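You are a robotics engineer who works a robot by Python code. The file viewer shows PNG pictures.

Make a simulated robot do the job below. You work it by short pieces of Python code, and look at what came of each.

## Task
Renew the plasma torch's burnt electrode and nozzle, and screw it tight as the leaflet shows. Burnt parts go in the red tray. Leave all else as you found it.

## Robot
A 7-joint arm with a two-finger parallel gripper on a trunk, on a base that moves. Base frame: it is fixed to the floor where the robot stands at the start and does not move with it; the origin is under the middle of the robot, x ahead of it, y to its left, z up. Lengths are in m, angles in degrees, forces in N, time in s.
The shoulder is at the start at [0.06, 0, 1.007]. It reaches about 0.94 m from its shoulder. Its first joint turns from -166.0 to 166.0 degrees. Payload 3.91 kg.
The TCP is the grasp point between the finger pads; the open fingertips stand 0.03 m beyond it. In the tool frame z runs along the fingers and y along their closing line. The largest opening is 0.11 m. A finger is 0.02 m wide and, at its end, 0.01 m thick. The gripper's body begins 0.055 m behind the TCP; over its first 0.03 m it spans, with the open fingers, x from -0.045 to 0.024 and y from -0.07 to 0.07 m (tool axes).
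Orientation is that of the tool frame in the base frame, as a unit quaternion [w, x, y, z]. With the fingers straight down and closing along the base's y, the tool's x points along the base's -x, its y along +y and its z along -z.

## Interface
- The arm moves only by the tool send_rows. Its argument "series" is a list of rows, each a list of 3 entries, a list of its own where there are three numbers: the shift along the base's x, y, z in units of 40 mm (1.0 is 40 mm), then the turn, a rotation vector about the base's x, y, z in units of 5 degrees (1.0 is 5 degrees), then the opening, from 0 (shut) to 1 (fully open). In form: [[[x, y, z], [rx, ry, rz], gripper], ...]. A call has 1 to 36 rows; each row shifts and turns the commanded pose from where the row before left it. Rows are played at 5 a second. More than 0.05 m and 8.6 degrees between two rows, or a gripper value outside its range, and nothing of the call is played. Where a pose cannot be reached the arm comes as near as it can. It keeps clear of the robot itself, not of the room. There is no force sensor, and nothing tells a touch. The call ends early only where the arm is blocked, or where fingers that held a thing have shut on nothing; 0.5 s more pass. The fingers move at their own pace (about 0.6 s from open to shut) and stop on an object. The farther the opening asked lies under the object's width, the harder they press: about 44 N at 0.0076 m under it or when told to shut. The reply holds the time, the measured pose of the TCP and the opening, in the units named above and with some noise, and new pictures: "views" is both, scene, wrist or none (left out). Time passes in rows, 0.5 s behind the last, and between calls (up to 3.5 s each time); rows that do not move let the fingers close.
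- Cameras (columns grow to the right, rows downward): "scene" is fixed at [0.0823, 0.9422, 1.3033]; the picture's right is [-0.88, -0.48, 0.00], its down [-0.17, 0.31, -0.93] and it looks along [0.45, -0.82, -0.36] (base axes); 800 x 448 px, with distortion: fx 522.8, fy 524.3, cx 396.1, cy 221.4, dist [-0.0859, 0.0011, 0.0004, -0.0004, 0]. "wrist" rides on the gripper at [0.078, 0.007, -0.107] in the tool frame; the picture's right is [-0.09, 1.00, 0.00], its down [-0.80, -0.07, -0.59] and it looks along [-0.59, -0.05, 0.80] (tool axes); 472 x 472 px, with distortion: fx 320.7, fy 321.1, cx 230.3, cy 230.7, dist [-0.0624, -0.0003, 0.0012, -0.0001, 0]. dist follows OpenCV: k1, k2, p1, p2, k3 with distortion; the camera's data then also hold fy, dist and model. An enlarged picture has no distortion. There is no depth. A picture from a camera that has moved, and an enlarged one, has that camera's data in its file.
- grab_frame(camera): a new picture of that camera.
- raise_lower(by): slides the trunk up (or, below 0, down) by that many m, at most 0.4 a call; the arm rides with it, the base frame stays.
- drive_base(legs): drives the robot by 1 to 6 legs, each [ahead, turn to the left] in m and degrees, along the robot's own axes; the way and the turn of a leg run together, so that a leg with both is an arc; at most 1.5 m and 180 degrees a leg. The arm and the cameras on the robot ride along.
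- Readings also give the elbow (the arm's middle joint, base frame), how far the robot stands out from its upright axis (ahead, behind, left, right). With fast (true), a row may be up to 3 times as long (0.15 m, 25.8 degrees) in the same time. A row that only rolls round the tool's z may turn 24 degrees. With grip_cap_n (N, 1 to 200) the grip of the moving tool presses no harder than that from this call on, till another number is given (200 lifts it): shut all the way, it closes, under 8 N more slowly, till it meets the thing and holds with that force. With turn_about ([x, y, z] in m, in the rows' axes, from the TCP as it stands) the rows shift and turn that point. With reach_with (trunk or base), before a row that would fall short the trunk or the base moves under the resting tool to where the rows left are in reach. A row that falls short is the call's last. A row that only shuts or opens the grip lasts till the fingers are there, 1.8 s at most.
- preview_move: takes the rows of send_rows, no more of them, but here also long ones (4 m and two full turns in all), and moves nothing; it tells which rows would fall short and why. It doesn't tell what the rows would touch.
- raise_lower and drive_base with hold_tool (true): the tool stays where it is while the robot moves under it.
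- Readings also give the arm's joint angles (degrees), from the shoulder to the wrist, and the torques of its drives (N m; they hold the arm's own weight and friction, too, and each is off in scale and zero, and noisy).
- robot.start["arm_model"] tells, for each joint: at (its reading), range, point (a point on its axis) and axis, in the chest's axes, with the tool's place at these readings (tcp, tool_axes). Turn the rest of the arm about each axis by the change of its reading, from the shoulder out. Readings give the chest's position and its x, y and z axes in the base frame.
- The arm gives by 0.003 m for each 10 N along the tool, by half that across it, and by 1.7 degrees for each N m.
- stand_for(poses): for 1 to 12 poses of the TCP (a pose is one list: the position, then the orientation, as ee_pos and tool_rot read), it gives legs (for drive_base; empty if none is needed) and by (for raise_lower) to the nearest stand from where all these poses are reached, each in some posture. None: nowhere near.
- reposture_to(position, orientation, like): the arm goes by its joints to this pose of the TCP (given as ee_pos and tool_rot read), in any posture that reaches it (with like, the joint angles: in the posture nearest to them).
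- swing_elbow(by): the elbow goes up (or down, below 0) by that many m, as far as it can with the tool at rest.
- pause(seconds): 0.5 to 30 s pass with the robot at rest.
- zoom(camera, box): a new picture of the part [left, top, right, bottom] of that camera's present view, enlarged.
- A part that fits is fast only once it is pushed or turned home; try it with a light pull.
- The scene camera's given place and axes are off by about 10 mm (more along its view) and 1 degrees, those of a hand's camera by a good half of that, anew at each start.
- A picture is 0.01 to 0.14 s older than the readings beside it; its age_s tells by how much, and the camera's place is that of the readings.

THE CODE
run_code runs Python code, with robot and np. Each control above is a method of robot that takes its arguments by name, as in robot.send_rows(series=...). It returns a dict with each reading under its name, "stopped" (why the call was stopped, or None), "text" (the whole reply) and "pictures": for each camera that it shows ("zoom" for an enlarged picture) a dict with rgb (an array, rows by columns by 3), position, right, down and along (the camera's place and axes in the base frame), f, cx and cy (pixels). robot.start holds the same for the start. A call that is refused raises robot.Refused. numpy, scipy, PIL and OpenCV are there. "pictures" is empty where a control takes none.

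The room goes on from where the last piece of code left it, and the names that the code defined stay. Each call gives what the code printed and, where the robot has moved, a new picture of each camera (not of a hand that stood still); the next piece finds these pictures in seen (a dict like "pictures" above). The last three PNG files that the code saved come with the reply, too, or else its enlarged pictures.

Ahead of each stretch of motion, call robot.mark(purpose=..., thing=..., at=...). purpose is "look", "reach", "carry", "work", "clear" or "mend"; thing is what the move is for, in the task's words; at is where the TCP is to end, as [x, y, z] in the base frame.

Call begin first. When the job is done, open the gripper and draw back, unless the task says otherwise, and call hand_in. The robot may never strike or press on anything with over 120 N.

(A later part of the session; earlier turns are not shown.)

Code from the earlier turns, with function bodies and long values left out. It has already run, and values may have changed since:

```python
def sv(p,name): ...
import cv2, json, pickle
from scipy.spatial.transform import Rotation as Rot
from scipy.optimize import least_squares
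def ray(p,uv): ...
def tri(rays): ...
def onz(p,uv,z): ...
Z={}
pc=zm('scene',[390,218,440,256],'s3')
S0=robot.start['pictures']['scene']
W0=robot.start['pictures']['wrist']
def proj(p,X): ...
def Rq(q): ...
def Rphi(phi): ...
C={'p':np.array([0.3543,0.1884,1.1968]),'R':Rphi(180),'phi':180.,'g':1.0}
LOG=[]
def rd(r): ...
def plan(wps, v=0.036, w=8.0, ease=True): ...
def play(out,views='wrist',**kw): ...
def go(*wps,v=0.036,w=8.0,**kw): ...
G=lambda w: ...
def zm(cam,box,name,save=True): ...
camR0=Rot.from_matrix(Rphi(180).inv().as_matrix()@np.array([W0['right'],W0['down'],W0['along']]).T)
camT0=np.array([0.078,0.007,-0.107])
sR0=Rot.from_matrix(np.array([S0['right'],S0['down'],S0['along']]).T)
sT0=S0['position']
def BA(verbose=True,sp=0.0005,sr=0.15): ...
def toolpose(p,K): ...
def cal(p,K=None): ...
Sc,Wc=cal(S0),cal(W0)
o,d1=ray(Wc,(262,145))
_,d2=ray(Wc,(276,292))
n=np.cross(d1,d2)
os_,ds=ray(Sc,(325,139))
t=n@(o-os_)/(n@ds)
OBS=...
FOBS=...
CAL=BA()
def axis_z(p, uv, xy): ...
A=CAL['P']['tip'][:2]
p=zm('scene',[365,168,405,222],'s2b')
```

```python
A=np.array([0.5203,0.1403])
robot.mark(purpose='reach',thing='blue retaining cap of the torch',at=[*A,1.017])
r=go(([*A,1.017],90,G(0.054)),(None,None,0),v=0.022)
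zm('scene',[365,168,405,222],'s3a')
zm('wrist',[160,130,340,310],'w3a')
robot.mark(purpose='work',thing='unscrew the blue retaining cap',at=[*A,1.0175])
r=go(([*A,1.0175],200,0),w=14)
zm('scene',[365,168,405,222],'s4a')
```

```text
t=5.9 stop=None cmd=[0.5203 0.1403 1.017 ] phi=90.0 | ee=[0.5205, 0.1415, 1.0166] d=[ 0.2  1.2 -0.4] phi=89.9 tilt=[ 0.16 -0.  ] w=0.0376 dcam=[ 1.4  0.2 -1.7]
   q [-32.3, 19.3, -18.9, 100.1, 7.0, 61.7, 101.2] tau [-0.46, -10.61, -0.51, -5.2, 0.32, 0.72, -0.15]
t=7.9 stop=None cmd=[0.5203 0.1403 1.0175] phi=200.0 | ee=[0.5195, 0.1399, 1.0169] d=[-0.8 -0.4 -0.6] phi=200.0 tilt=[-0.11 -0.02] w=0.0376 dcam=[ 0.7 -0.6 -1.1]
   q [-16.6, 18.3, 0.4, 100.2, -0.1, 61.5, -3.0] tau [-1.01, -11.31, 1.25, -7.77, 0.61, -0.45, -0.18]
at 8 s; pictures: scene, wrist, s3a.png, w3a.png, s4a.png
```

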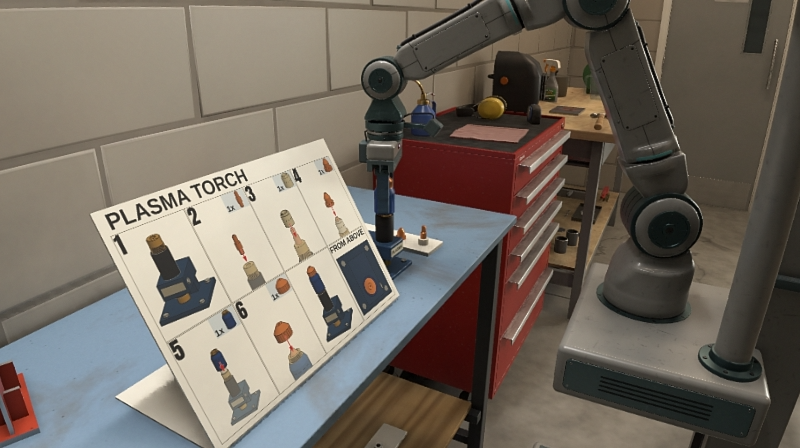

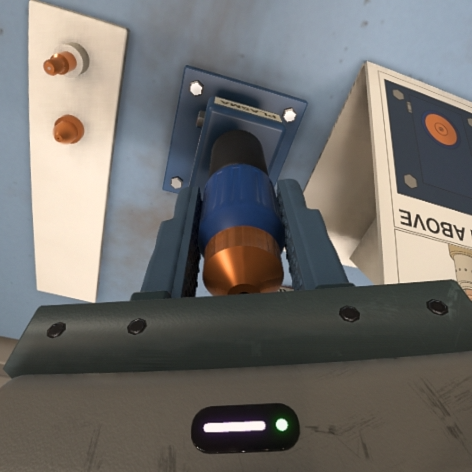

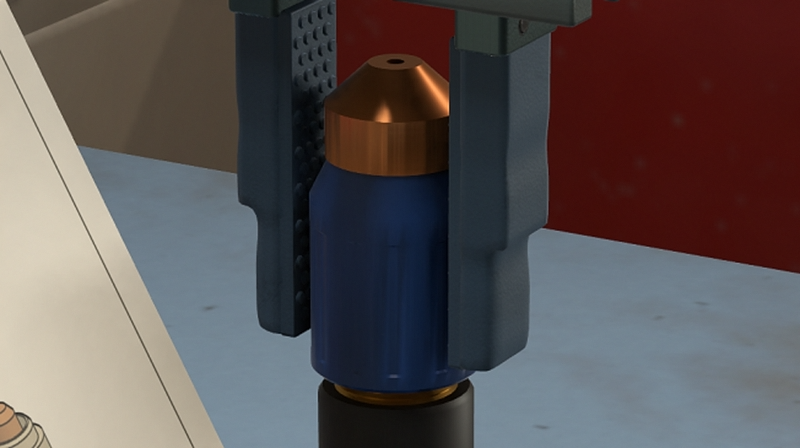

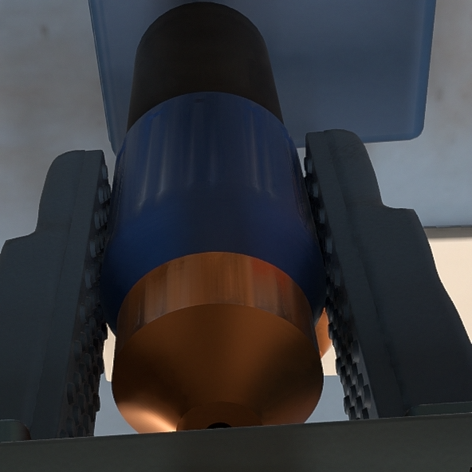

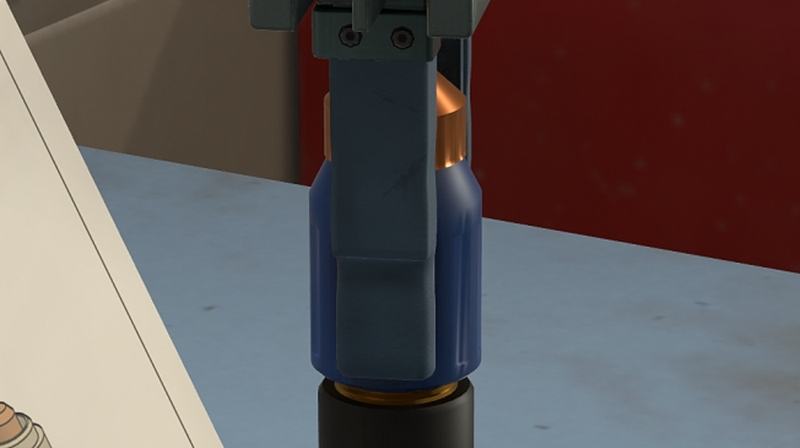

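```python
zm('wrist',[160,130,340,310],'w4a')
zm('wrist',[15,35,135,155],'w4b')
zm('wrist',[160,60,310,210],'w4c')
def shift(a,b,box):
    x0,y0,x1,y1=box
    g=lambda p:cv2.cvtColor(p['rgb'],cv2.COLOR_RGB2GRAY).astype(np.float32)
    t=Z[a]['rgb'][y0:y1,x0:x1];m=cv2.matchTemplate(Z[b]['rgb'],t,cv2.TM_CCOEFF_NORMED)
    _,mx,_,(x,y)=cv2.minMaxLoc(m)
    f=lambda l,c,r:0.5*(l-r)/(l-2*c+r)
    return round(x+f(*m[y,x-1:x+2])-x0,2),round(y+f(*m[y-1:y+2,x])-y0,2),round(mx,3)
print(shift('s2b','s4a',(445,80,490,200)))
```

```text
(np.float32(0.82), np.float32(-2.11), 0.866)
at 8 s; pictures: w4a.png, w4b.png, w4c.png
```

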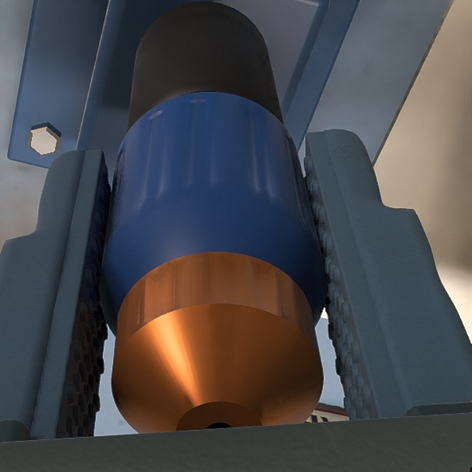

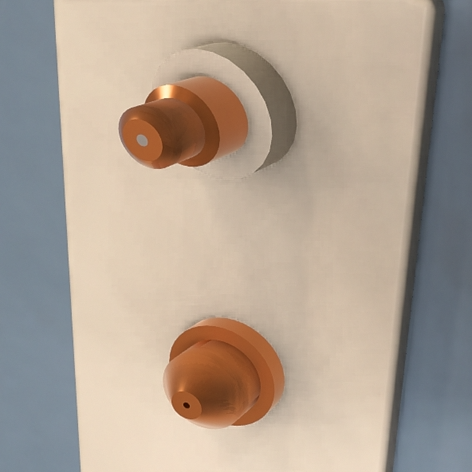

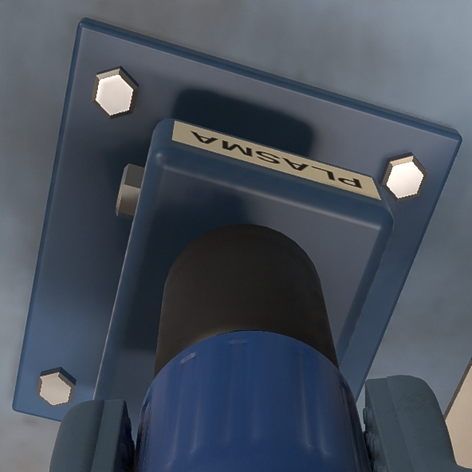

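```python
robot.mark(purpose='work',thing='unscrew the blue retaining cap',at=[*A,1.0185])
r=go(([*A,1.0185],360,0),w=20)
zm('scene',[365,168,405,222],'s5a')
zm('wrist',[160,130,340,310],'w5a')
```

```text
t=10.0 stop=None cmd=[0.5203 0.1403 1.0185] phi=360.0 | ee=[0.5233, 0.1403, 1.0176] d=[ 3.   0.  -0.9] phi=0.0 tilt=[0.11 0.  ] w=0.0376 dcam=[ 3.8 -0.6 -2.2]
   q [3.7, 20.2, 25.9, 99.7, -9.9, 62.3, -154.5] tau [-0.87, -10.89, 2.72, -6.32, 0.63, 0.5, -0.16]
at 10 s; pictures: scene, wrist, s5a.png, w5a.png
```

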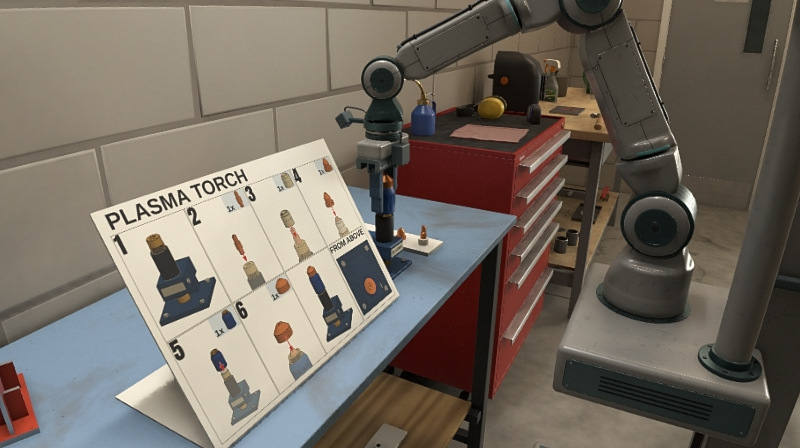

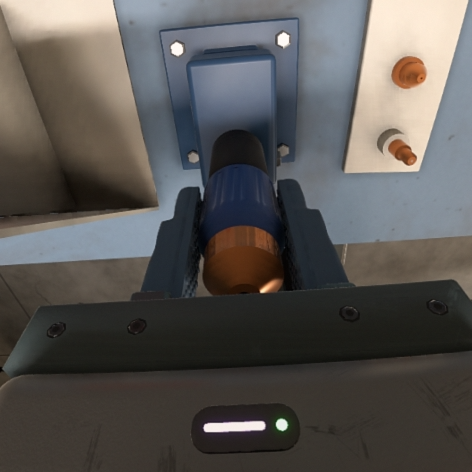

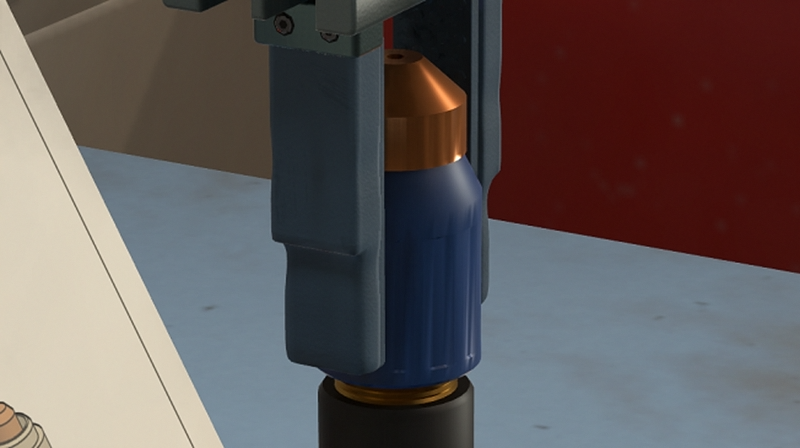

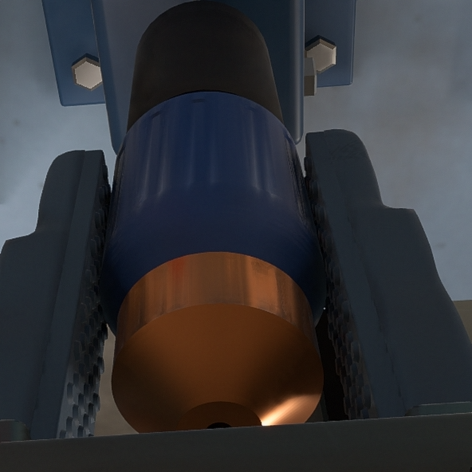

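```python
zm('wrist',[150,20,310,180],'w5b')
zm('wrist',[335,45,465,175],'w5c')
robot.mark(purpose='work',thing='light pull on the blue retaining cap',at=[*A,1.0205])
r=go(([*A,1.0205],360,0))
zm('scene',[365,168,405,222],'s6a')
print(shift('s5a','s6a',(390,45,470,200)),shift('s5a','s6a',(270,200,380,380)))
```

```text
t=10.4 stop=None cmd=[0.5203 0.1403 1.0205] phi=360.0 | ee=[0.5233, 0.1403, 1.0176] d=[ 3.   0.  -2.9] phi=0.1 tilt=[ 0.11 -0.11] w=0.0376 dcam=[ 2.9  0.5 -4.5]
   q [3.7, 20.1, 25.9, 99.8, -9.9, 62.2, -154.7] tau [-1.13, -13.14, 2.55, -6.39, 0.55, 0.85, -0.1]
(np.float32(0.06), np.float32(-0.04), 0.999) (np.float32(0.49), np.float32(-0.07), 0.993)
at 10 s; pictures: scene, wrist, w5b.png, w5c.png, s6a.png
```

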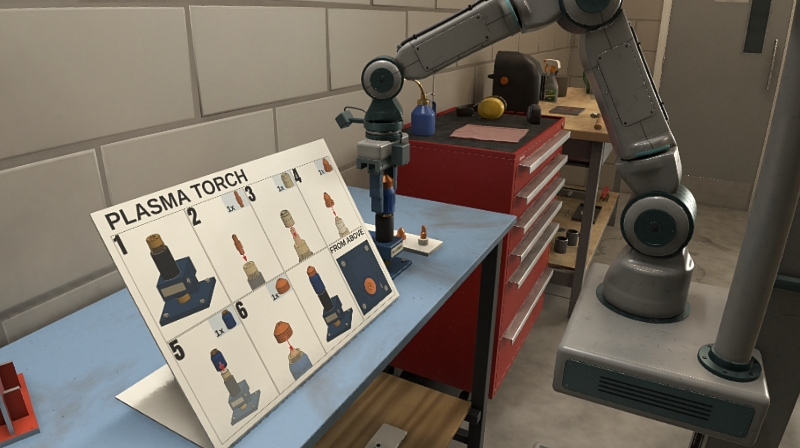

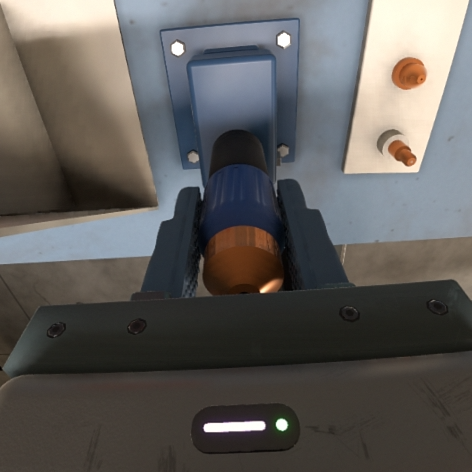

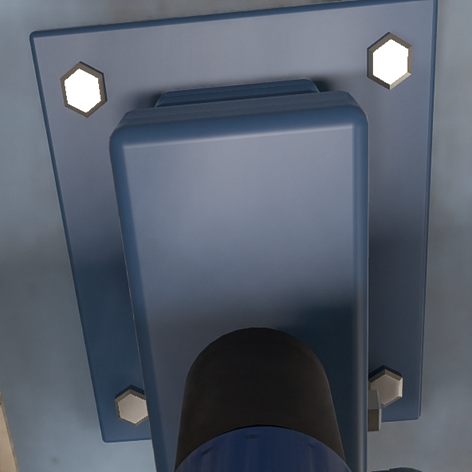

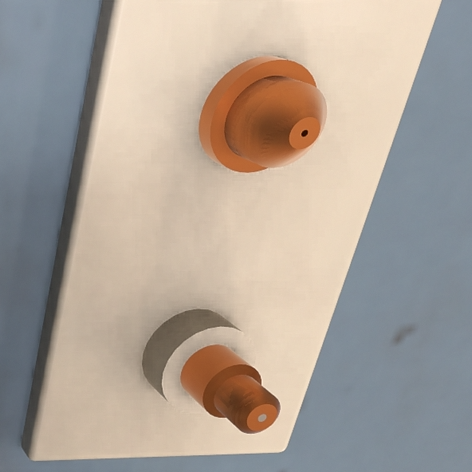

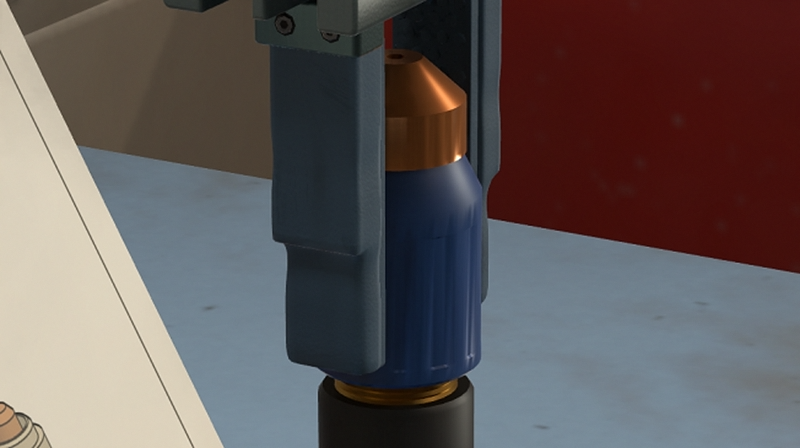

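```python
robot.mark(purpose='work',thing='unscrew the blue retaining cap',at=[*A,1.0215])
r=go(([*A,1.0183],360,G(0.052)),(None,None,None),(None,90,None),(None,None,0),([*A,1.0215],360,0),w=22.6)
zm('scene',[365,168,405,222],'s7a')
print(shift('s5a','s7a',(390,45,470,200)),shift('s5a','s7a',(270,200,380,380)))
```

```text
t=16.9 stop=None cmd=[0.5203 0.1403 1.0215] phi=360.0 | ee=[0.5231, 0.1403, 1.0206] d=[ 2.8  0.  -0.9] phi=0.3 tilt=[-0.    0.11] w=0.0376 dcam=[ 2.1  0.5 -2.7]
   q [4.3, 20.0, 26.5, 99.7, -9.8, 62.6, -154.9] tau [-0.6, -11.63, 2.45, -6.82, 0.45, 0.45, -0.08]
(np.float32(0.03), np.float32(-5.04), 0.989) (np.float32(4.13), np.float32(-9.11), 0.973)
at 17 s; pictures: scene, wrist, s7a.png
```

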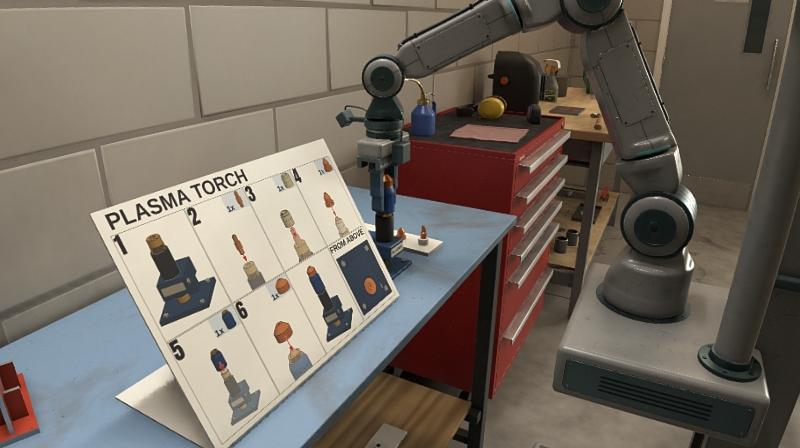

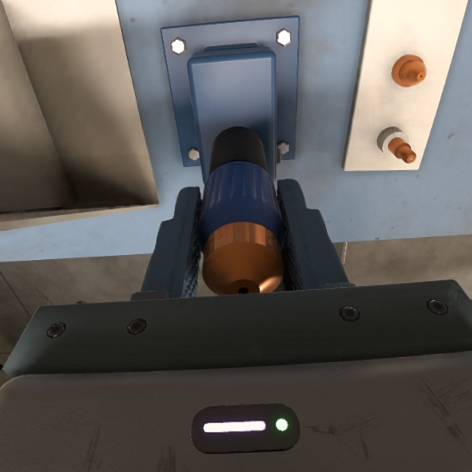

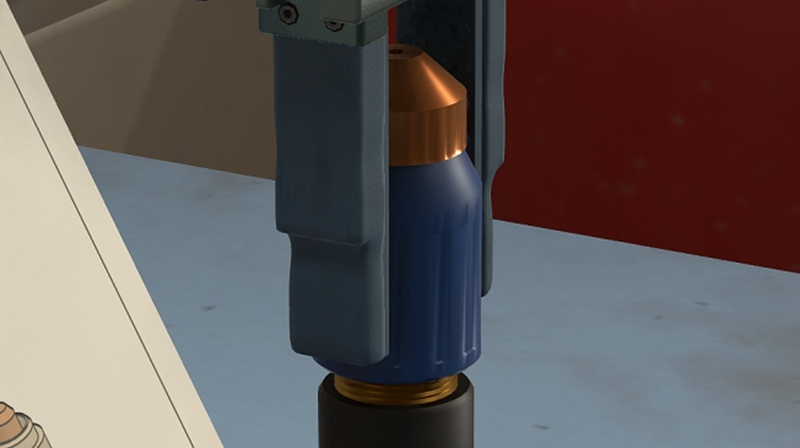

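```python
robot.mark(purpose='work',thing='unscrew the blue retaining cap',at=[*A,1.024])
r=go(([*A,1.0200],360,G(0.052)),(None,None,None),(None,90,None),(None,None,None),(None,None,0),([*A,1.024],360,0),w=22.6)
zm('scene',[365,168,405,222],'s8a')
print(shift('s7a','s8a',(395,45,470,200)),shift('s7a','s8a',(270,200,380,380)))
print([l['r']['chest position'] for l in LOG],[l['r']['trunk travel left (down, up)'] for l in LOG])
```

```text
t=23.3 stop=None cmd=[0.5203 0.1403 1.024 ] phi=360.0 | ee=[0.5234, 0.141, 1.0214] d=[ 3.1  0.7 -2.6] phi=0.2 tilt=[-0.11 -0.11] w=0.0376 dcam=[ 2.   1.5 -4.8]
   q [4.5, 20.0, 26.9, 99.4, -10.1, 63.0, -154.6] tau [-0.86, -12.77, 2.39, -7.86, 0.46, 0.34, -0.18]
(np.float32(-0.02), np.float32(-4.95), 0.99) (np.float32(-1.05), np.float32(-4.99), 0.985)
[[-0.0005, 0.0012, 1.0085], [-0.0002, 0.0013, 1.0085], [0.0002, 0.0013, 1.0085], [-0.0002, 0.001, 1.0085], [0.0011, 0.0007, 1.0069], [0.0015, 0.0008, 1.0069], [0.0011, 0.0007, 1.0067], [0.0004, 0.0001, 1.007]] [[-0.452, 0.158], [-0.452, 0.158], [-0.452, 0.158], [-0.452, 0.158], [-0.452, 0.158], [-0.452, 0.158], [-0.452, 0.158], [-0.452, 0.158]]
at 23 s; pictures: scene, wrist, s8a.png
```

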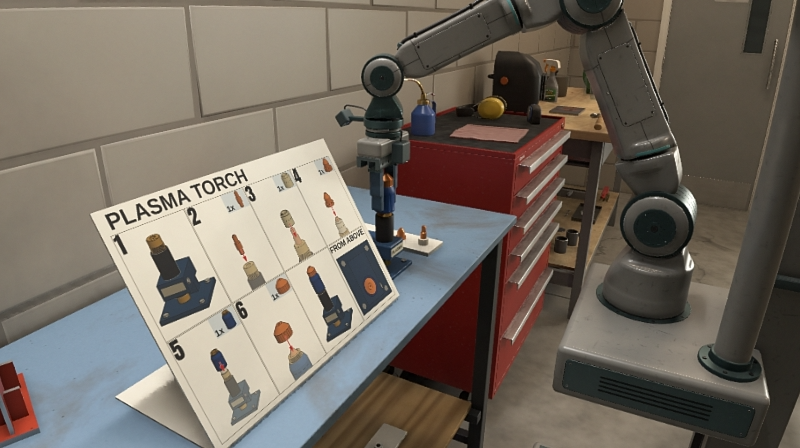

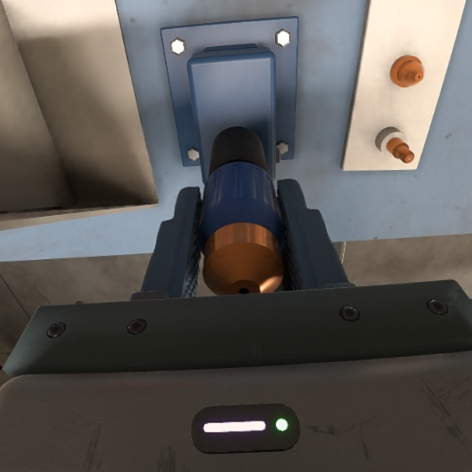

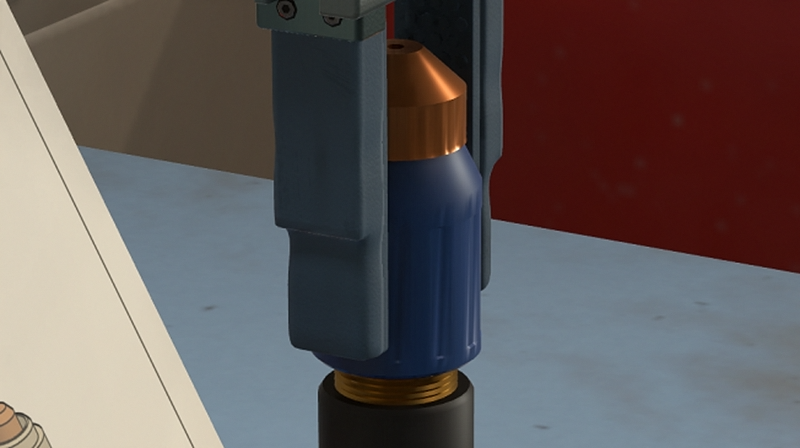

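```python
robot.mark(purpose='work',thing='unscrew the blue retaining cap',at=[*A,1.025])
r=go(([*A,1.0211],360,G(0.052)),(None,None,None),(None,90,None),(None,None,None),(None,None,0),([*A,1.025],360,0),w=22.6)
zm('scene',[365,168,405,222],'s9a')
print(shift('s8a','s9a',(395,45,470,200)),shift('s8a','s9a',(270,200,380,380)))
```

```text
t=30.0 stop=None cmd=[0.5203 0.1403 1.025 ] phi=360.0 | ee=[0.5225, 0.1397, 1.0206] d=[ 2.2 -0.6 -4.4] phi=0.2 tilt=[0. 0.] w=0.0376 dcam=[ 4.3 -0.4 -3.6]
   q [3.1, 19.7, 25.1, 99.5, -9.1, 62.8, -155.4] tau [-1.18, -12.42, 3.17, -7.64, 0.8, 0.43, -0.16]
(np.float32(0.23), np.float32(-4.93), 0.981) (np.float32(0.16), np.float32(-3.85), 0.986)
at 30 s; pictures: scene, wrist, s9a.png
```

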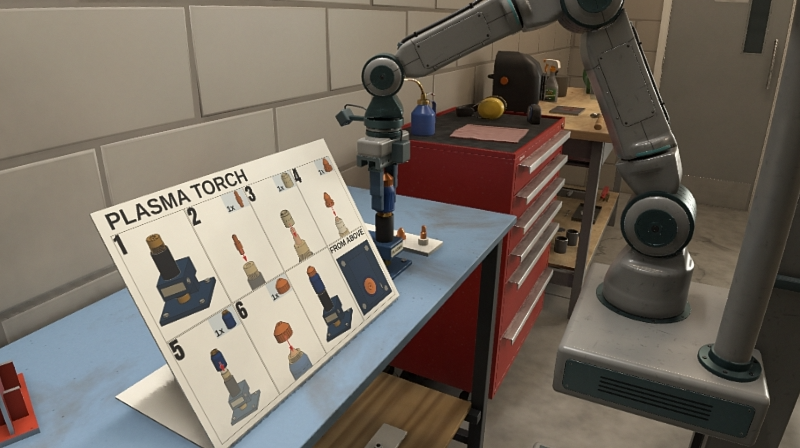

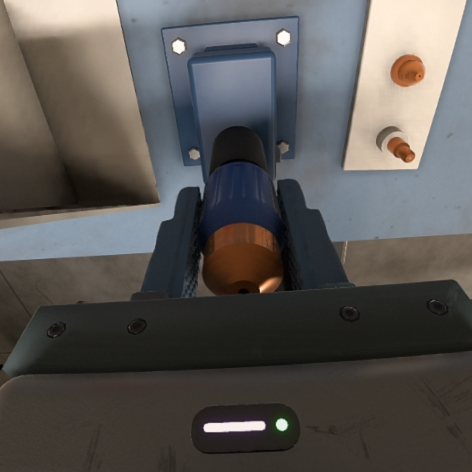

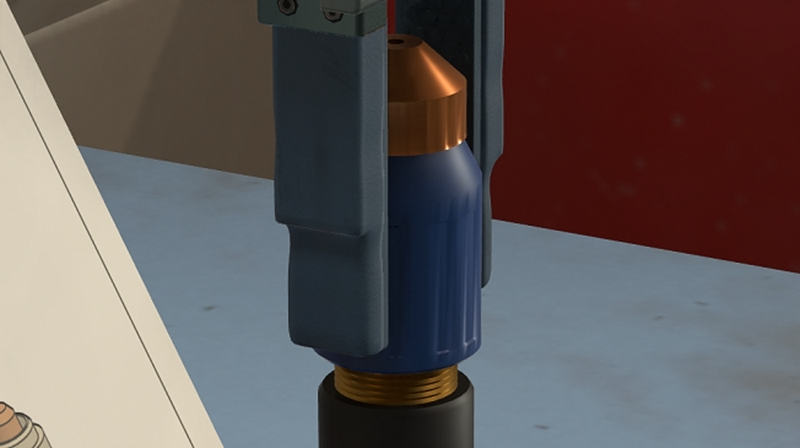

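```python
robot.mark(purpose='work',thing='unscrew the blue retaining cap',at=[*A,1.0261])
r=go(([*A,1.0222],360,G(0.052)),(None,None,None),(None,90,None),(None,None,None),(None,None,0),([*A,1.0261],360,0),w=22.6)
zm('scene',[365,168,405,222],'s10a')
print(shift('s9a','s10a',(395,45,470,200)),shift('s9a','s10a',(270,200,380,380)))
```

```text
t=36.5 stop=None cmd=[0.5203 0.1403 1.0261] phi=360.0 | ee=[0.5207, 0.1401, 1.022] d=[ 0.4 -0.2 -4.1] phi=0.1 tilt=[ 0.   -0.11] w=0.0376 dcam=[ 2.7 -0.1 -3.8]
   q [3.8, 19.6, 26.2, 99.5, -9.9, 63.0, -154.7] tau [-1.33, -12.43, 2.93, -6.79, 0.77, 0.52, -0.19]
(np.float32(-0.14), np.float32(-4.94), 0.984) (np.float32(2.8), np.float32(-2.14), 0.991)
at 37 s; pictures: scene, wrist, s10a.png
```

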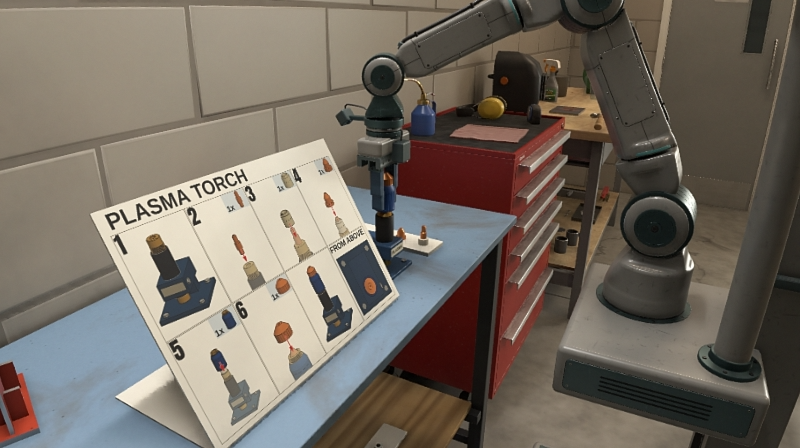

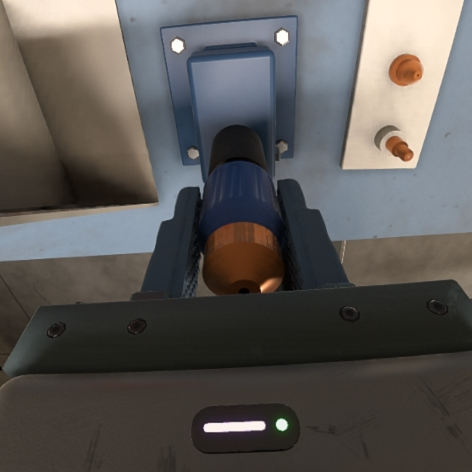

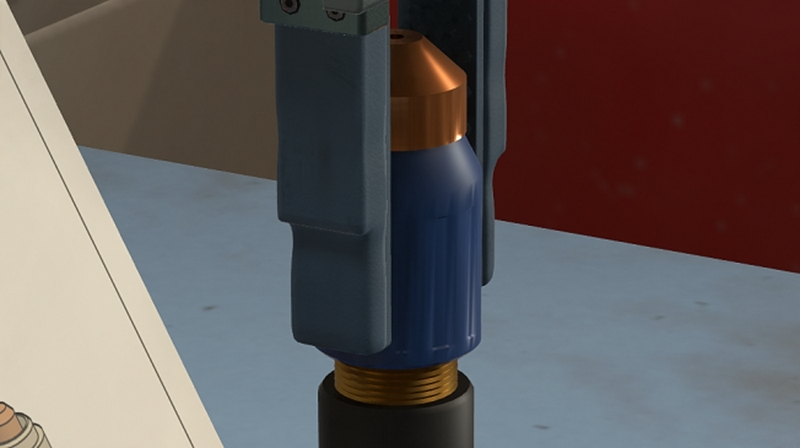

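```python
robot.mark(purpose='work',thing='unscrew the blue retaining cap',at=[*A,1.0272])
r=go(([*A,1.0233],360,G(0.052)),(None,None,None),(None,90,None),(None,None,None),(None,None,0),([*A,1.0272],360,0),w=22.6)
zm('scene',[365,168,405,222],'s11a')
print(shift('s10a','s11a',(395,45,470,200)),shift('s10a','s11a',(270,200,380,380)))
```

```text
t=43.0 stop=None cmd=[0.5203 0.1403 1.0272] phi=360.0 | ee=[0.5213, 0.1407, 1.0249] d=[ 1.   0.4 -2.3] phi=0.2 tilt=[0. 0.] w=0.0376 dcam=[ 0.7  0.2 -2.2]
   q [2.8, 19.5, 24.8, 99.1, -9.0, 63.5, -155.5] tau [-0.73, -10.11, 1.98, -5.7, 0.57, 0.45, -0.17]
(np.float32(3.99), np.float32(-12.8), 0.986) (np.float32(0.89), np.float32(-13.71), 0.982)
at 43 s; pictures: scene, wrist, s11a.png
```

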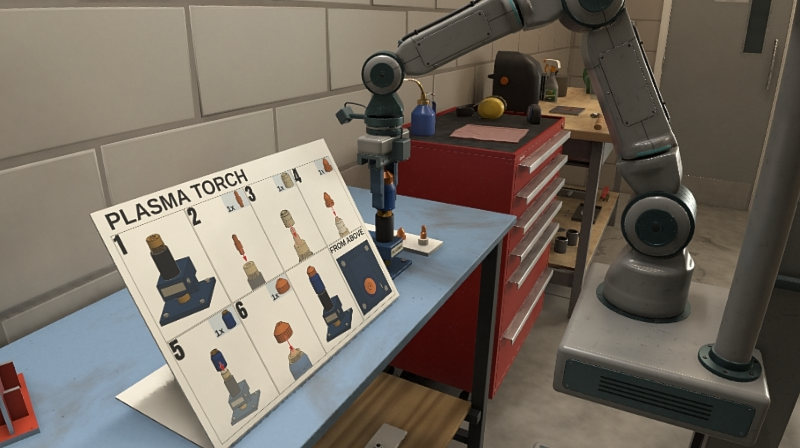

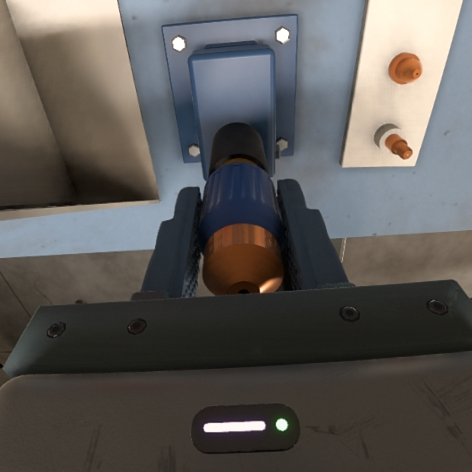

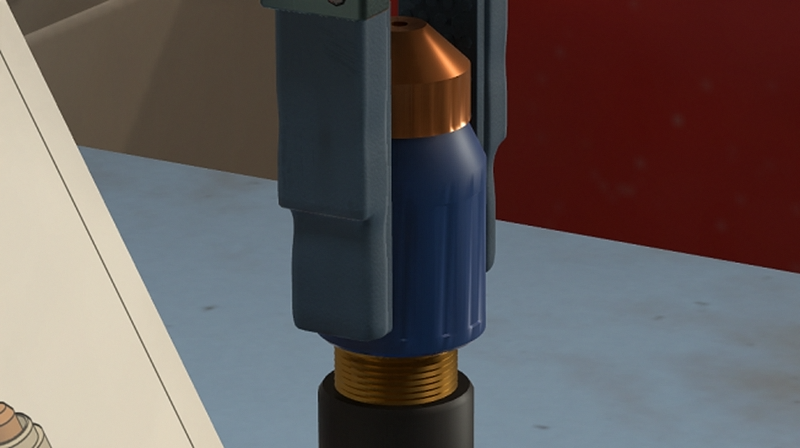

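```python
OBS+=[('w4b','et',142,140.5),('w4b','nt',186,405),('w4c','b1',114.5,95),('w4c','b2',404.5,179.5),('w4c','b4',55.5,389),
('w5b','b3',83.5,91.5),('w5b','b4',390,63.5),('w5b','b2',132,408),('w5b','b1',387.5,389.5),('w5c','nt',304.5,133),('w5c','et',262,418)]
FOBS+=[('w4a',1,-1,.0376,103,150),('w4a',1,1,.0376,305,133),('s3a',1,1,.0376,295,337),('s3a',1,-1,.0376,448,368)]
CAL=BA(sp=0.0006)
robot.mark(purpose='carry',thing='blue retaining cap with shield, to the white plate',at=[0.712,0.0,0.910])
r=go(([0.5210,0.1406,1.034],360,0),([0.5210,0.1406,1.102],360,0),v=[0.004,0.015])
zm('scene',[360,140,410,222],'s12a')
zm('scene',[365,168,405,222],'s12b')
```

```text
cost 26.96650736274297 cam [ 5.9 -4.2 -4.3] [0.5 0.4 0.6] [0.45 0.03 0.1 ] scene [ -0.1 -18.7  14.3] [-0.62  0.6  -0.32] [0.2  0.56]
 fr -1 [ 0.02 -0.12 -0.21] [-0.05 -0.17  0.03]
 fr 0 [ 0.78  0.41 -0.26] [ 0.1  -0.01 -0.09]
 fr 1 [-0.4  -0.29  0.57] [-0.06  0.03 -0.03]
 fr 2 [ 0.26  0.15 -0.01] [ 0.   -0.01 -0.01]
 fr 3 [-1.16 -0.19 -0.14] [-0.01  0.17  0.06]
 fr 4 [0.34 0.09 0.05] [-0.01 -0.06  0.02]
  b1 [0.4974 0.1026 0.8744] [0.5 0.5 0.9]
  b2 [0.4983 0.1782 0.8741] [0.4 0.4 1. ]
  b3 [0.5812 0.1776 0.8744] [0.5 0.5 1.2]
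  b4 [0.5803 0.1022 0.8733] [0.6 0.5 1.2]
  et [0.4987 0.0124 0.9132] [0.5 0.7 0.9]
  nt [0.5531 0.0093 0.8957] [0.6 0.7 1.1]
  pc1 [ 0.4677 -0.0203  0.8712] [0.8 1.2 1.8]
  pc2 [0.4712 0.0482 0.8715] [0.7 0.9 1.7]
  tip [0.5202 0.1405 1.0505] [0.4 0.4 0.4]
[(('w1a', 'b1'), [2.5, 0.3]), (('s1a', -1), [-0.2, -2.3])]
t=44.8 stop=None cmd=[0.521  0.1406 1.102 ] phi=360.0 | ee=[0.5223, 0.1403, 1.1021] d=[ 1.3 -0.3  0.1] phi=359.8 tilt=[-0.34  0.  ] w=0.0376 dcam=[ 1.4  0.9 -1.1]
   q [3.3, 16.6, 25.6, 90.2, -7.1, 75.1, -156.6] tau [-0.08, -9.93, 0.94, -6.87, 0.04, 0.0, -0.09]
at 45 s; pictures: scene, wrist, s12a.png, s12b.png
```

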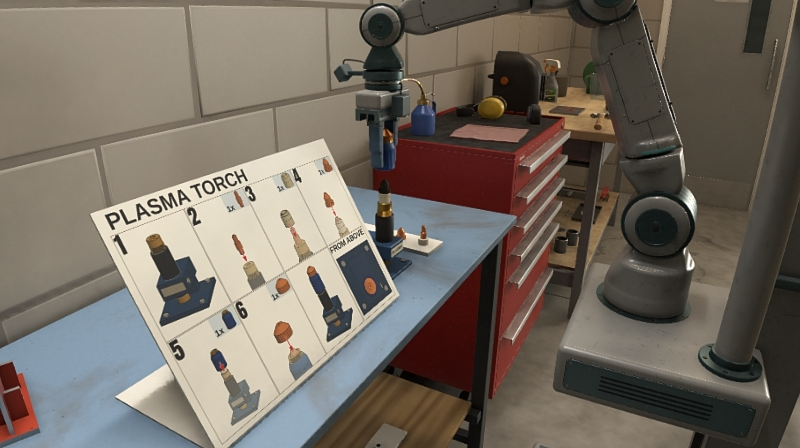

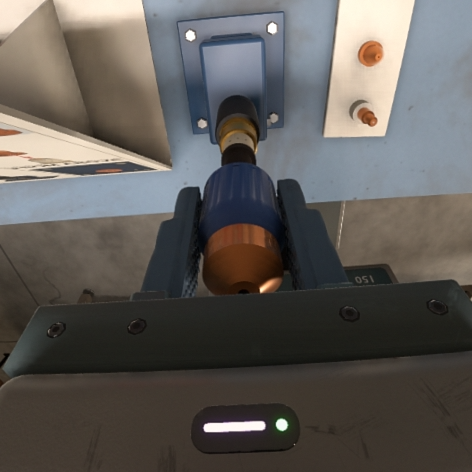

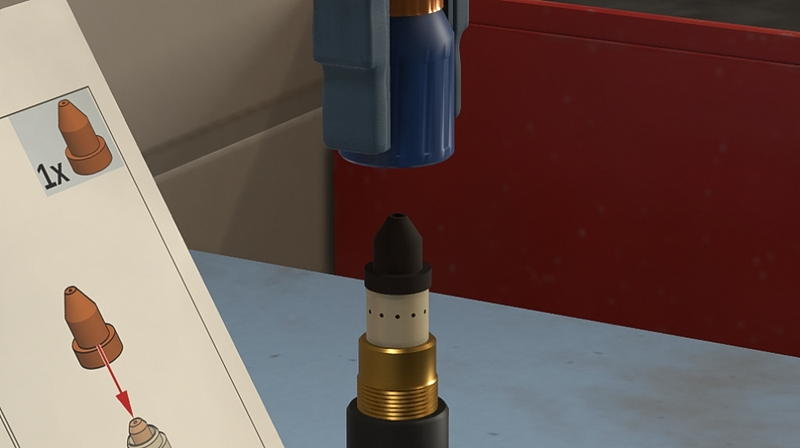

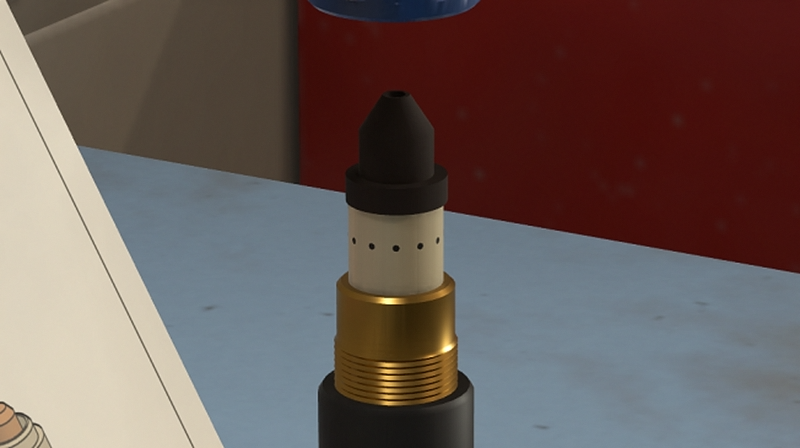

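```python
A=CAL['P']['tip'][:2].copy()
p=Z['s12b']
for nm,uv in [('noz tip',(396.5,94)),('cone base L',(359,133)),('R',(434,133)),('flange top L',(345.5,173)),('R',(448,173)),('flange bot L',(346,201)),('R',(448,201)),('ring bot L',(349,282)),('R',(443,282)),('brass top L',(337,286)),('R',(455,286)),('thread top L',(335,346)),('R',(457,346))]:
    print(nm,axis_z(p,uv,A))
print('cap bot',axis_z(Z['s12a'],(455,150),A), 'front rim now',axis_z(p,(395,21.5),A),'front rim tight',axis_z(Z['s2b'],(396,392),A))
def front_z(p,uv,xy,rad):
    q=cal(p);o,d=ray(q,uv);u=d[:2]/np.linalg.norm(d[:2]);return axis_z(p,uv,np.array(xy)-u*rad)[0]
print(front_z(p,(395,21.5),A,.018),front_z(Z['s2b'],(396,392),A,.018))
print('plate far',onz(cal(Z['w1c']),(195,383),0.871),onz(cal(Z['w1c']),(75,456),0.871))
for z in (0.863,0.885): print('tray',[np.round(onz(cal(Z['w1d']),uv,z),3) for uv in [(85,228),(105,255),(243,428),(370,356),(215,175)]])
p=Z['s3'];E=CAL['P']['et'][:2];N=CAL['P']['nt'][:2]
for nm,uv in [('e top',(503,89)),('e up L',(475,102)),('R',(529,102)),('sh L',(474,160)),('body top L',(463,172)),('R',(537,172)),('body bot L',(463,238)),('R',(535,238)),('holder top L',(436,238)),('R',(560,238)),('holder bot L',(435,305)),('R',(558,305))]: print(nm,axis_z(p,uv,E))
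for nm,uv in [('n top',(233,118)),('cone L',(189,163)),('R',(278,163)),('fl top L',(172,210)),('R',(294,210)),('fl bot R',(293,241))]: print(nm,axis_z(p,uv,N))
```

```text
noz tip (1.0432, 0.4)
cone base L (1.0344, -7.69)
R (1.0345, 8.5)
flange top L (1.0254, -10.63)
R (1.0254, 11.58)
flange bot L (1.019, -10.54)
R (1.019, 11.61)
ring bot L (1.0003, -9.95)
R (1.0004, 10.61)
brass top L (0.9994, -12.57)
R (0.9995, 13.25)
thread top L (0.9854, -13.07)
R (0.9855, 13.77)
cap bot (1.0655, 18.91) front rim now (1.0594, 0.06) front rim tight (0.9746, 0.35)
1.0645 0.9814
plate far [0.76643335 0.03165302 0.871     ] [ 0.7632769  -0.03549438  0.871     ]
tray [array([0.691, 0.192, 0.863]), array([0.706, 0.191, 0.863]), array([0.819, 0.189, 0.863]), array([0.823, 0.243, 0.863]), array([0.706, 0.237, 0.863])]
tray [array([0.677, 0.193, 0.885]), array([0.691, 0.192, 0.885]), array([0.798, 0.19 , 0.885]), array([0.801, 0.24 , 0.885]), array([0.691, 0.235, 0.885])]
e top (0.9132, 0.04)
e up L (0.9106, -4.77)
R (0.911, 4.64)
sh L (0.8997, -4.65)
body top L (0.8973, -6.52)
R (0.8978, 6.44)
body bot L (0.8847, -6.19)
R (0.8852, 6.47)
holder top L (0.8846, -10.94)
R (0.8854, 10.86)
holder bot L (0.8717, -10.8)
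R (0.8725, 10.92)
n top (0.8957, -0.11)
cone L (0.8869, -7.93)
R (0.8871, 8.11)
fl top L (0.8776, -10.91)
R (0.878, 11.14)
fl bot R (0.8719, 11.06)
at 45 s; pictures: none, as the robot has not moved
```

```python
def flow(wps,rad=0.03,v=0.036,w=8.0,v0=0.012,v1=0.006,acc=0.010):
    # rounded polyline through wps=(pos,phi,g), eased at both ends
    pts=[np.r_[C['p'],C['phi'],C['g']]]
    for p,phi,g in wps:
        l=pts[-1];pts.append(np.r_[l[:3] if p is None else p,l[3] if phi is None else phi,l[4] if g is None else g])
    D=[pts[0]]
    for i in range(1,len(pts)-1):
        a,b,c=pts[i-1:i+2];la=np.linalg.norm(b[:3]-a[:3]);lc=np.linalg.norm(c[:3]-b[:3])
        ri=rad[i-1] if hasattr(rad,'__len__') else rad
        s=b+(a-b)*min(ri/la,.5);e=b+(c-b)*min(ri/lc,.5)
        l=D[-1];D+=[l+(s-l)*t for t in np.linspace(0,1,60)[1:]]
        D+=[(1-t)**2*s+2*t*(1-t)*b+t*t*e for t in np.linspace(0,1,40)[1:]]
    l=D[-1];D+=[l+(pts[-1]-l)*t for t in np.linspace(0,1,80)[1:]]
    D=np.array(D);ds=np.linalg.norm(np.diff(D[:,:3],axis=0),axis=1);s=np.cumsum(ds)-ds/2;L=ds.sum()
    vv=np.minimum(v,np.minimum(np.sqrt(v0**2+2*acc*s),np.sqrt(v1**2+2*acc*0.6*(L-s))))
    t=np.r_[0,np.cumsum(np.maximum(ds/vv,np.abs(np.diff(D[:,3]))/w)+1e-9)];n=int(np.ceil(t[-1]))
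    return [np.array([np.interp(tt,t,D[:,k]) for k in range(5)]) for tt in np.linspace(0,t[-1],n+1)[1:]]
CAP=np.array([0.715,0.0])
robot.mark(purpose='carry',thing='blue retaining cap with shield, to the white plate',at=[*CAP,0.909])
o=flow([([0.60,0.07,1.102],325,0),([*CAP,0.97],270,0),([*CAP,0.909],270,0)],v1=0.002)
print(len(o));r=play(o)
zm('wrist',[160,130,340,310],'w13a')
zm('scene',[335,180,395,245],'s13a')
```

```text
16
t=48.4 stop=None cmd=[0.715 0.    0.909] phi=270.0 | ee=[0.7154, 0.0018, 0.9069] d=[ 0.4  1.8 -2.1] phi=270.2 tilt=[ 0.   -0.16] w=0.0376 dcam=[ 0.9  1.2 -2.2]
   q [1.2, 51.0, 2.6, 62.4, -2.3, 66.8, -88.7] tau [0.26, -18.01, 0.17, -6.73, -0.06, 0.0, -0.12]
at 48 s; pictures: scene, wrist, w13a.png, s13a.png
```

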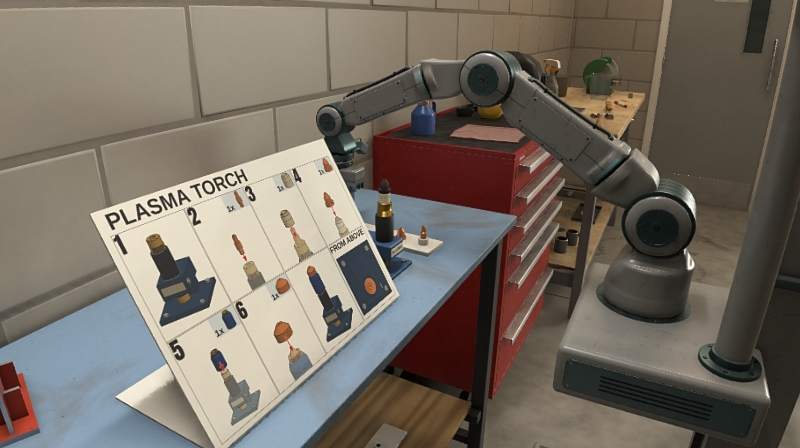

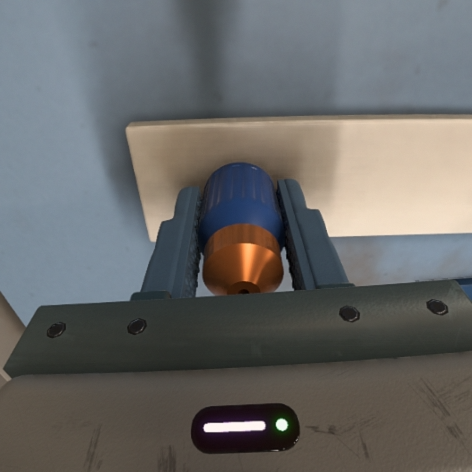

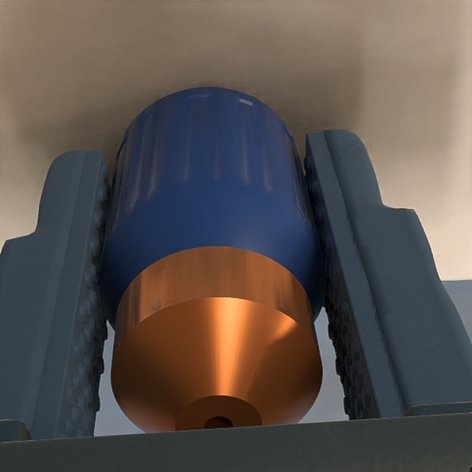

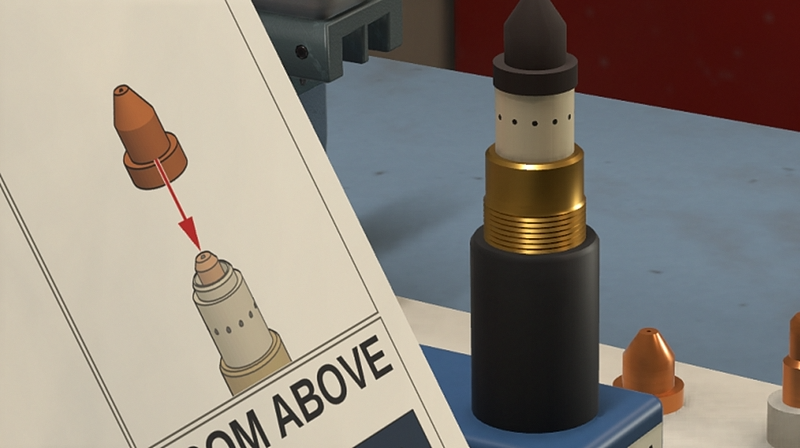

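```python
p=zm('wrist',[110,110,250,250],'w13b')
def tag(p,cam='wrist'):
    p=dict(p);p.update(cam=cam,cmd=C['p'].copy(),phi=C['phi'],log=len(LOG)-1);return p
W=tag(seen['wrist'])
print(tri([ray(cal(W),(126.5,128)),ray(cal(Z['w1c']),(75,456))]),tri([ray(cal(W),(150.5,241)),ray(cal(Z['w1c']),(195,383))]))
```

```text
(array([ 0.76691997, -0.03832959,  0.86668797]), [np.float64(1.4355207755600242e-05), np.float64(1.43552077556615e-05)]) (array([0.77029205, 0.03001824, 0.867469  ]), [np.float64(0.0006672871797752966), np.float64(0.0006672871797752452)])
at 48 s; pictures: w13b.png
```

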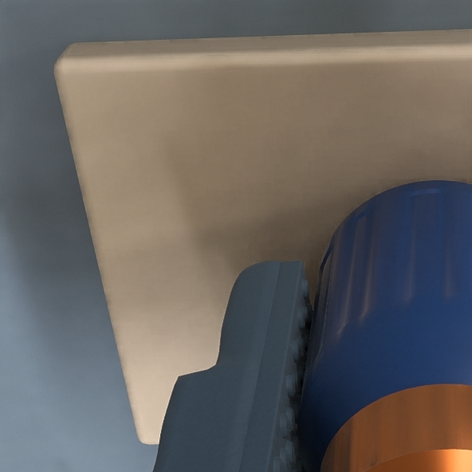

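```python
r=go(([*CAP,0.907],270,0))
p=zm('wrist',[110,110,250,250],'w14b')
print(shift('w13b','w14b',(30,20,200,150)),shift('w13b','w14b',(320,200,460,450)))
```

```text
t=48.7 stop=None cmd=[0.715 0.    0.907] phi=270.0 | ee=[0.7149, 0.0019, 0.9063] d=[-0.1  1.9 -0.7] phi=270.2 tilt=[ 0.08 -0.08] w=0.0376 dcam=[ 1.5  0.5 -1.1]
   q [1.2, 51.1, 2.6, 62.4, -2.3, 66.6, -88.7] tau [0.32, -16.8, 0.34, -5.85, 0.08, -0.16, -0.16]
(np.float32(-0.43), np.float32(1.87), 0.996) (np.float32(0.01), np.float32(-0.02), 0.999)
at 49 s; pictures: scene, wrist, w14b.png
```

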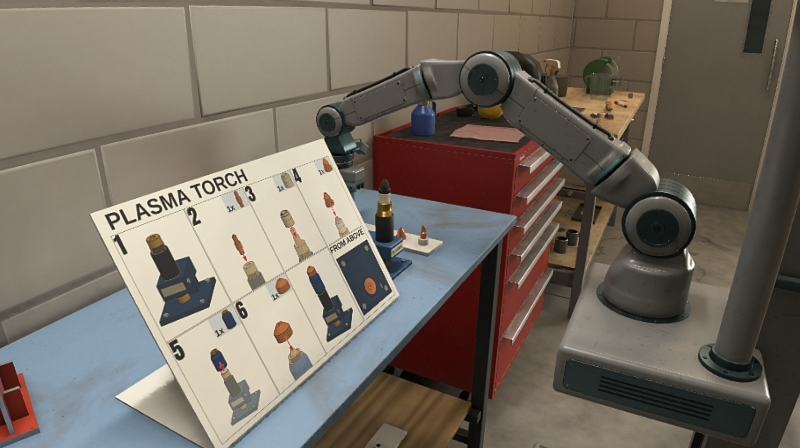

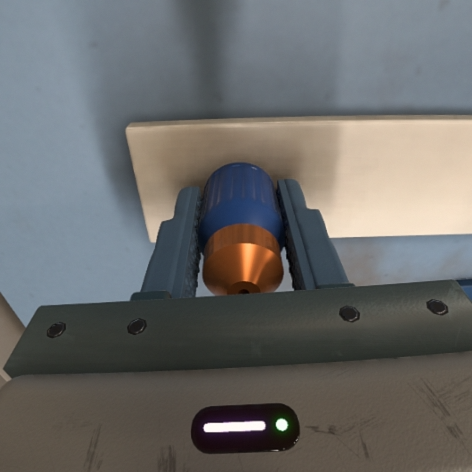

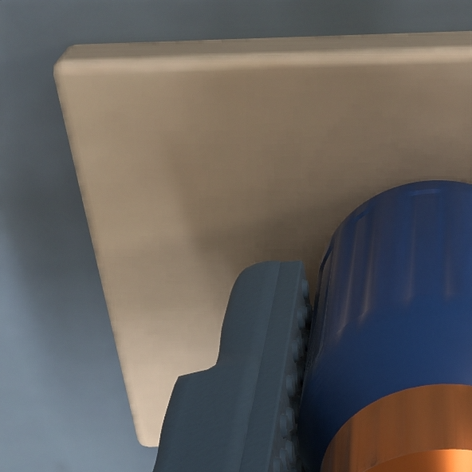

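```python
def here(g=None): return np.r_[C['p'],C['phi'],C['g'] if g is None else g]
robot.mark(purpose='clear',thing='blue retaining cap',at=[*CAP,0.907])
r=play([here(G(0.054))])
zm('wrist',[160,130,340,310],'w15a',save=False);print(shift('w13a','w15a',(130,80,300,400)))
robot.mark(purpose='reach',thing='burnt nozzle',at=[*A,1.057])
o=flow([([*CAP,1.01],270,G(0.054)),([0.58,0.10,1.105],200,G(0.04)),([*A,1.105],180,G(0.036)),([*A,1.057],180,G(0.036))],rad=[0.025,0.03,0.02])
print(len(o));r=play(o,grip_cap_n=20)
zm('wrist',[190,110,290,210],'w16a')
zm('scene',[365,168,405,222],'s16a')
```

```text
t=49.3 stop=None cmd=[0.715 0.    0.907] phi=270.0 | ee=[0.7153, 0.001, 0.906] d=[ 0.3  1.  -1. ] phi=270.2 tilt=[ 0.08 -0.08] w=0.0545 dcam=[ 0.9  2.  -2.3]
   q [1.2, 51.1, 2.6, 62.6, -2.3, 66.3, -88.8] tau [-0.11, -17.07, -0.17, -6.6, -0.07, 0.05, -0.09]
(np.float32(0.92), np.float32(3.96), 0.987)
18
t=53.3 stop=None cmd=[0.5202 0.1405 1.057 ] phi=180.0 | ee=[0.5211, 0.1408, 1.0555] d=[ 0.9  0.3 -1.5] phi=180.0 tilt=[0. 0.] w=0.0362 dcam=[ 0.5  1.3 -2.7]
   q [-24.9, 16.7, -9.6, 96.3, 2.8, 67.3, 14.5] tau [-0.06, -10.4, -0.44, -6.45, 0.03, -0.09, -0.1]
at 53 s; pictures: scene, wrist, w16a.png, s16a.png
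```

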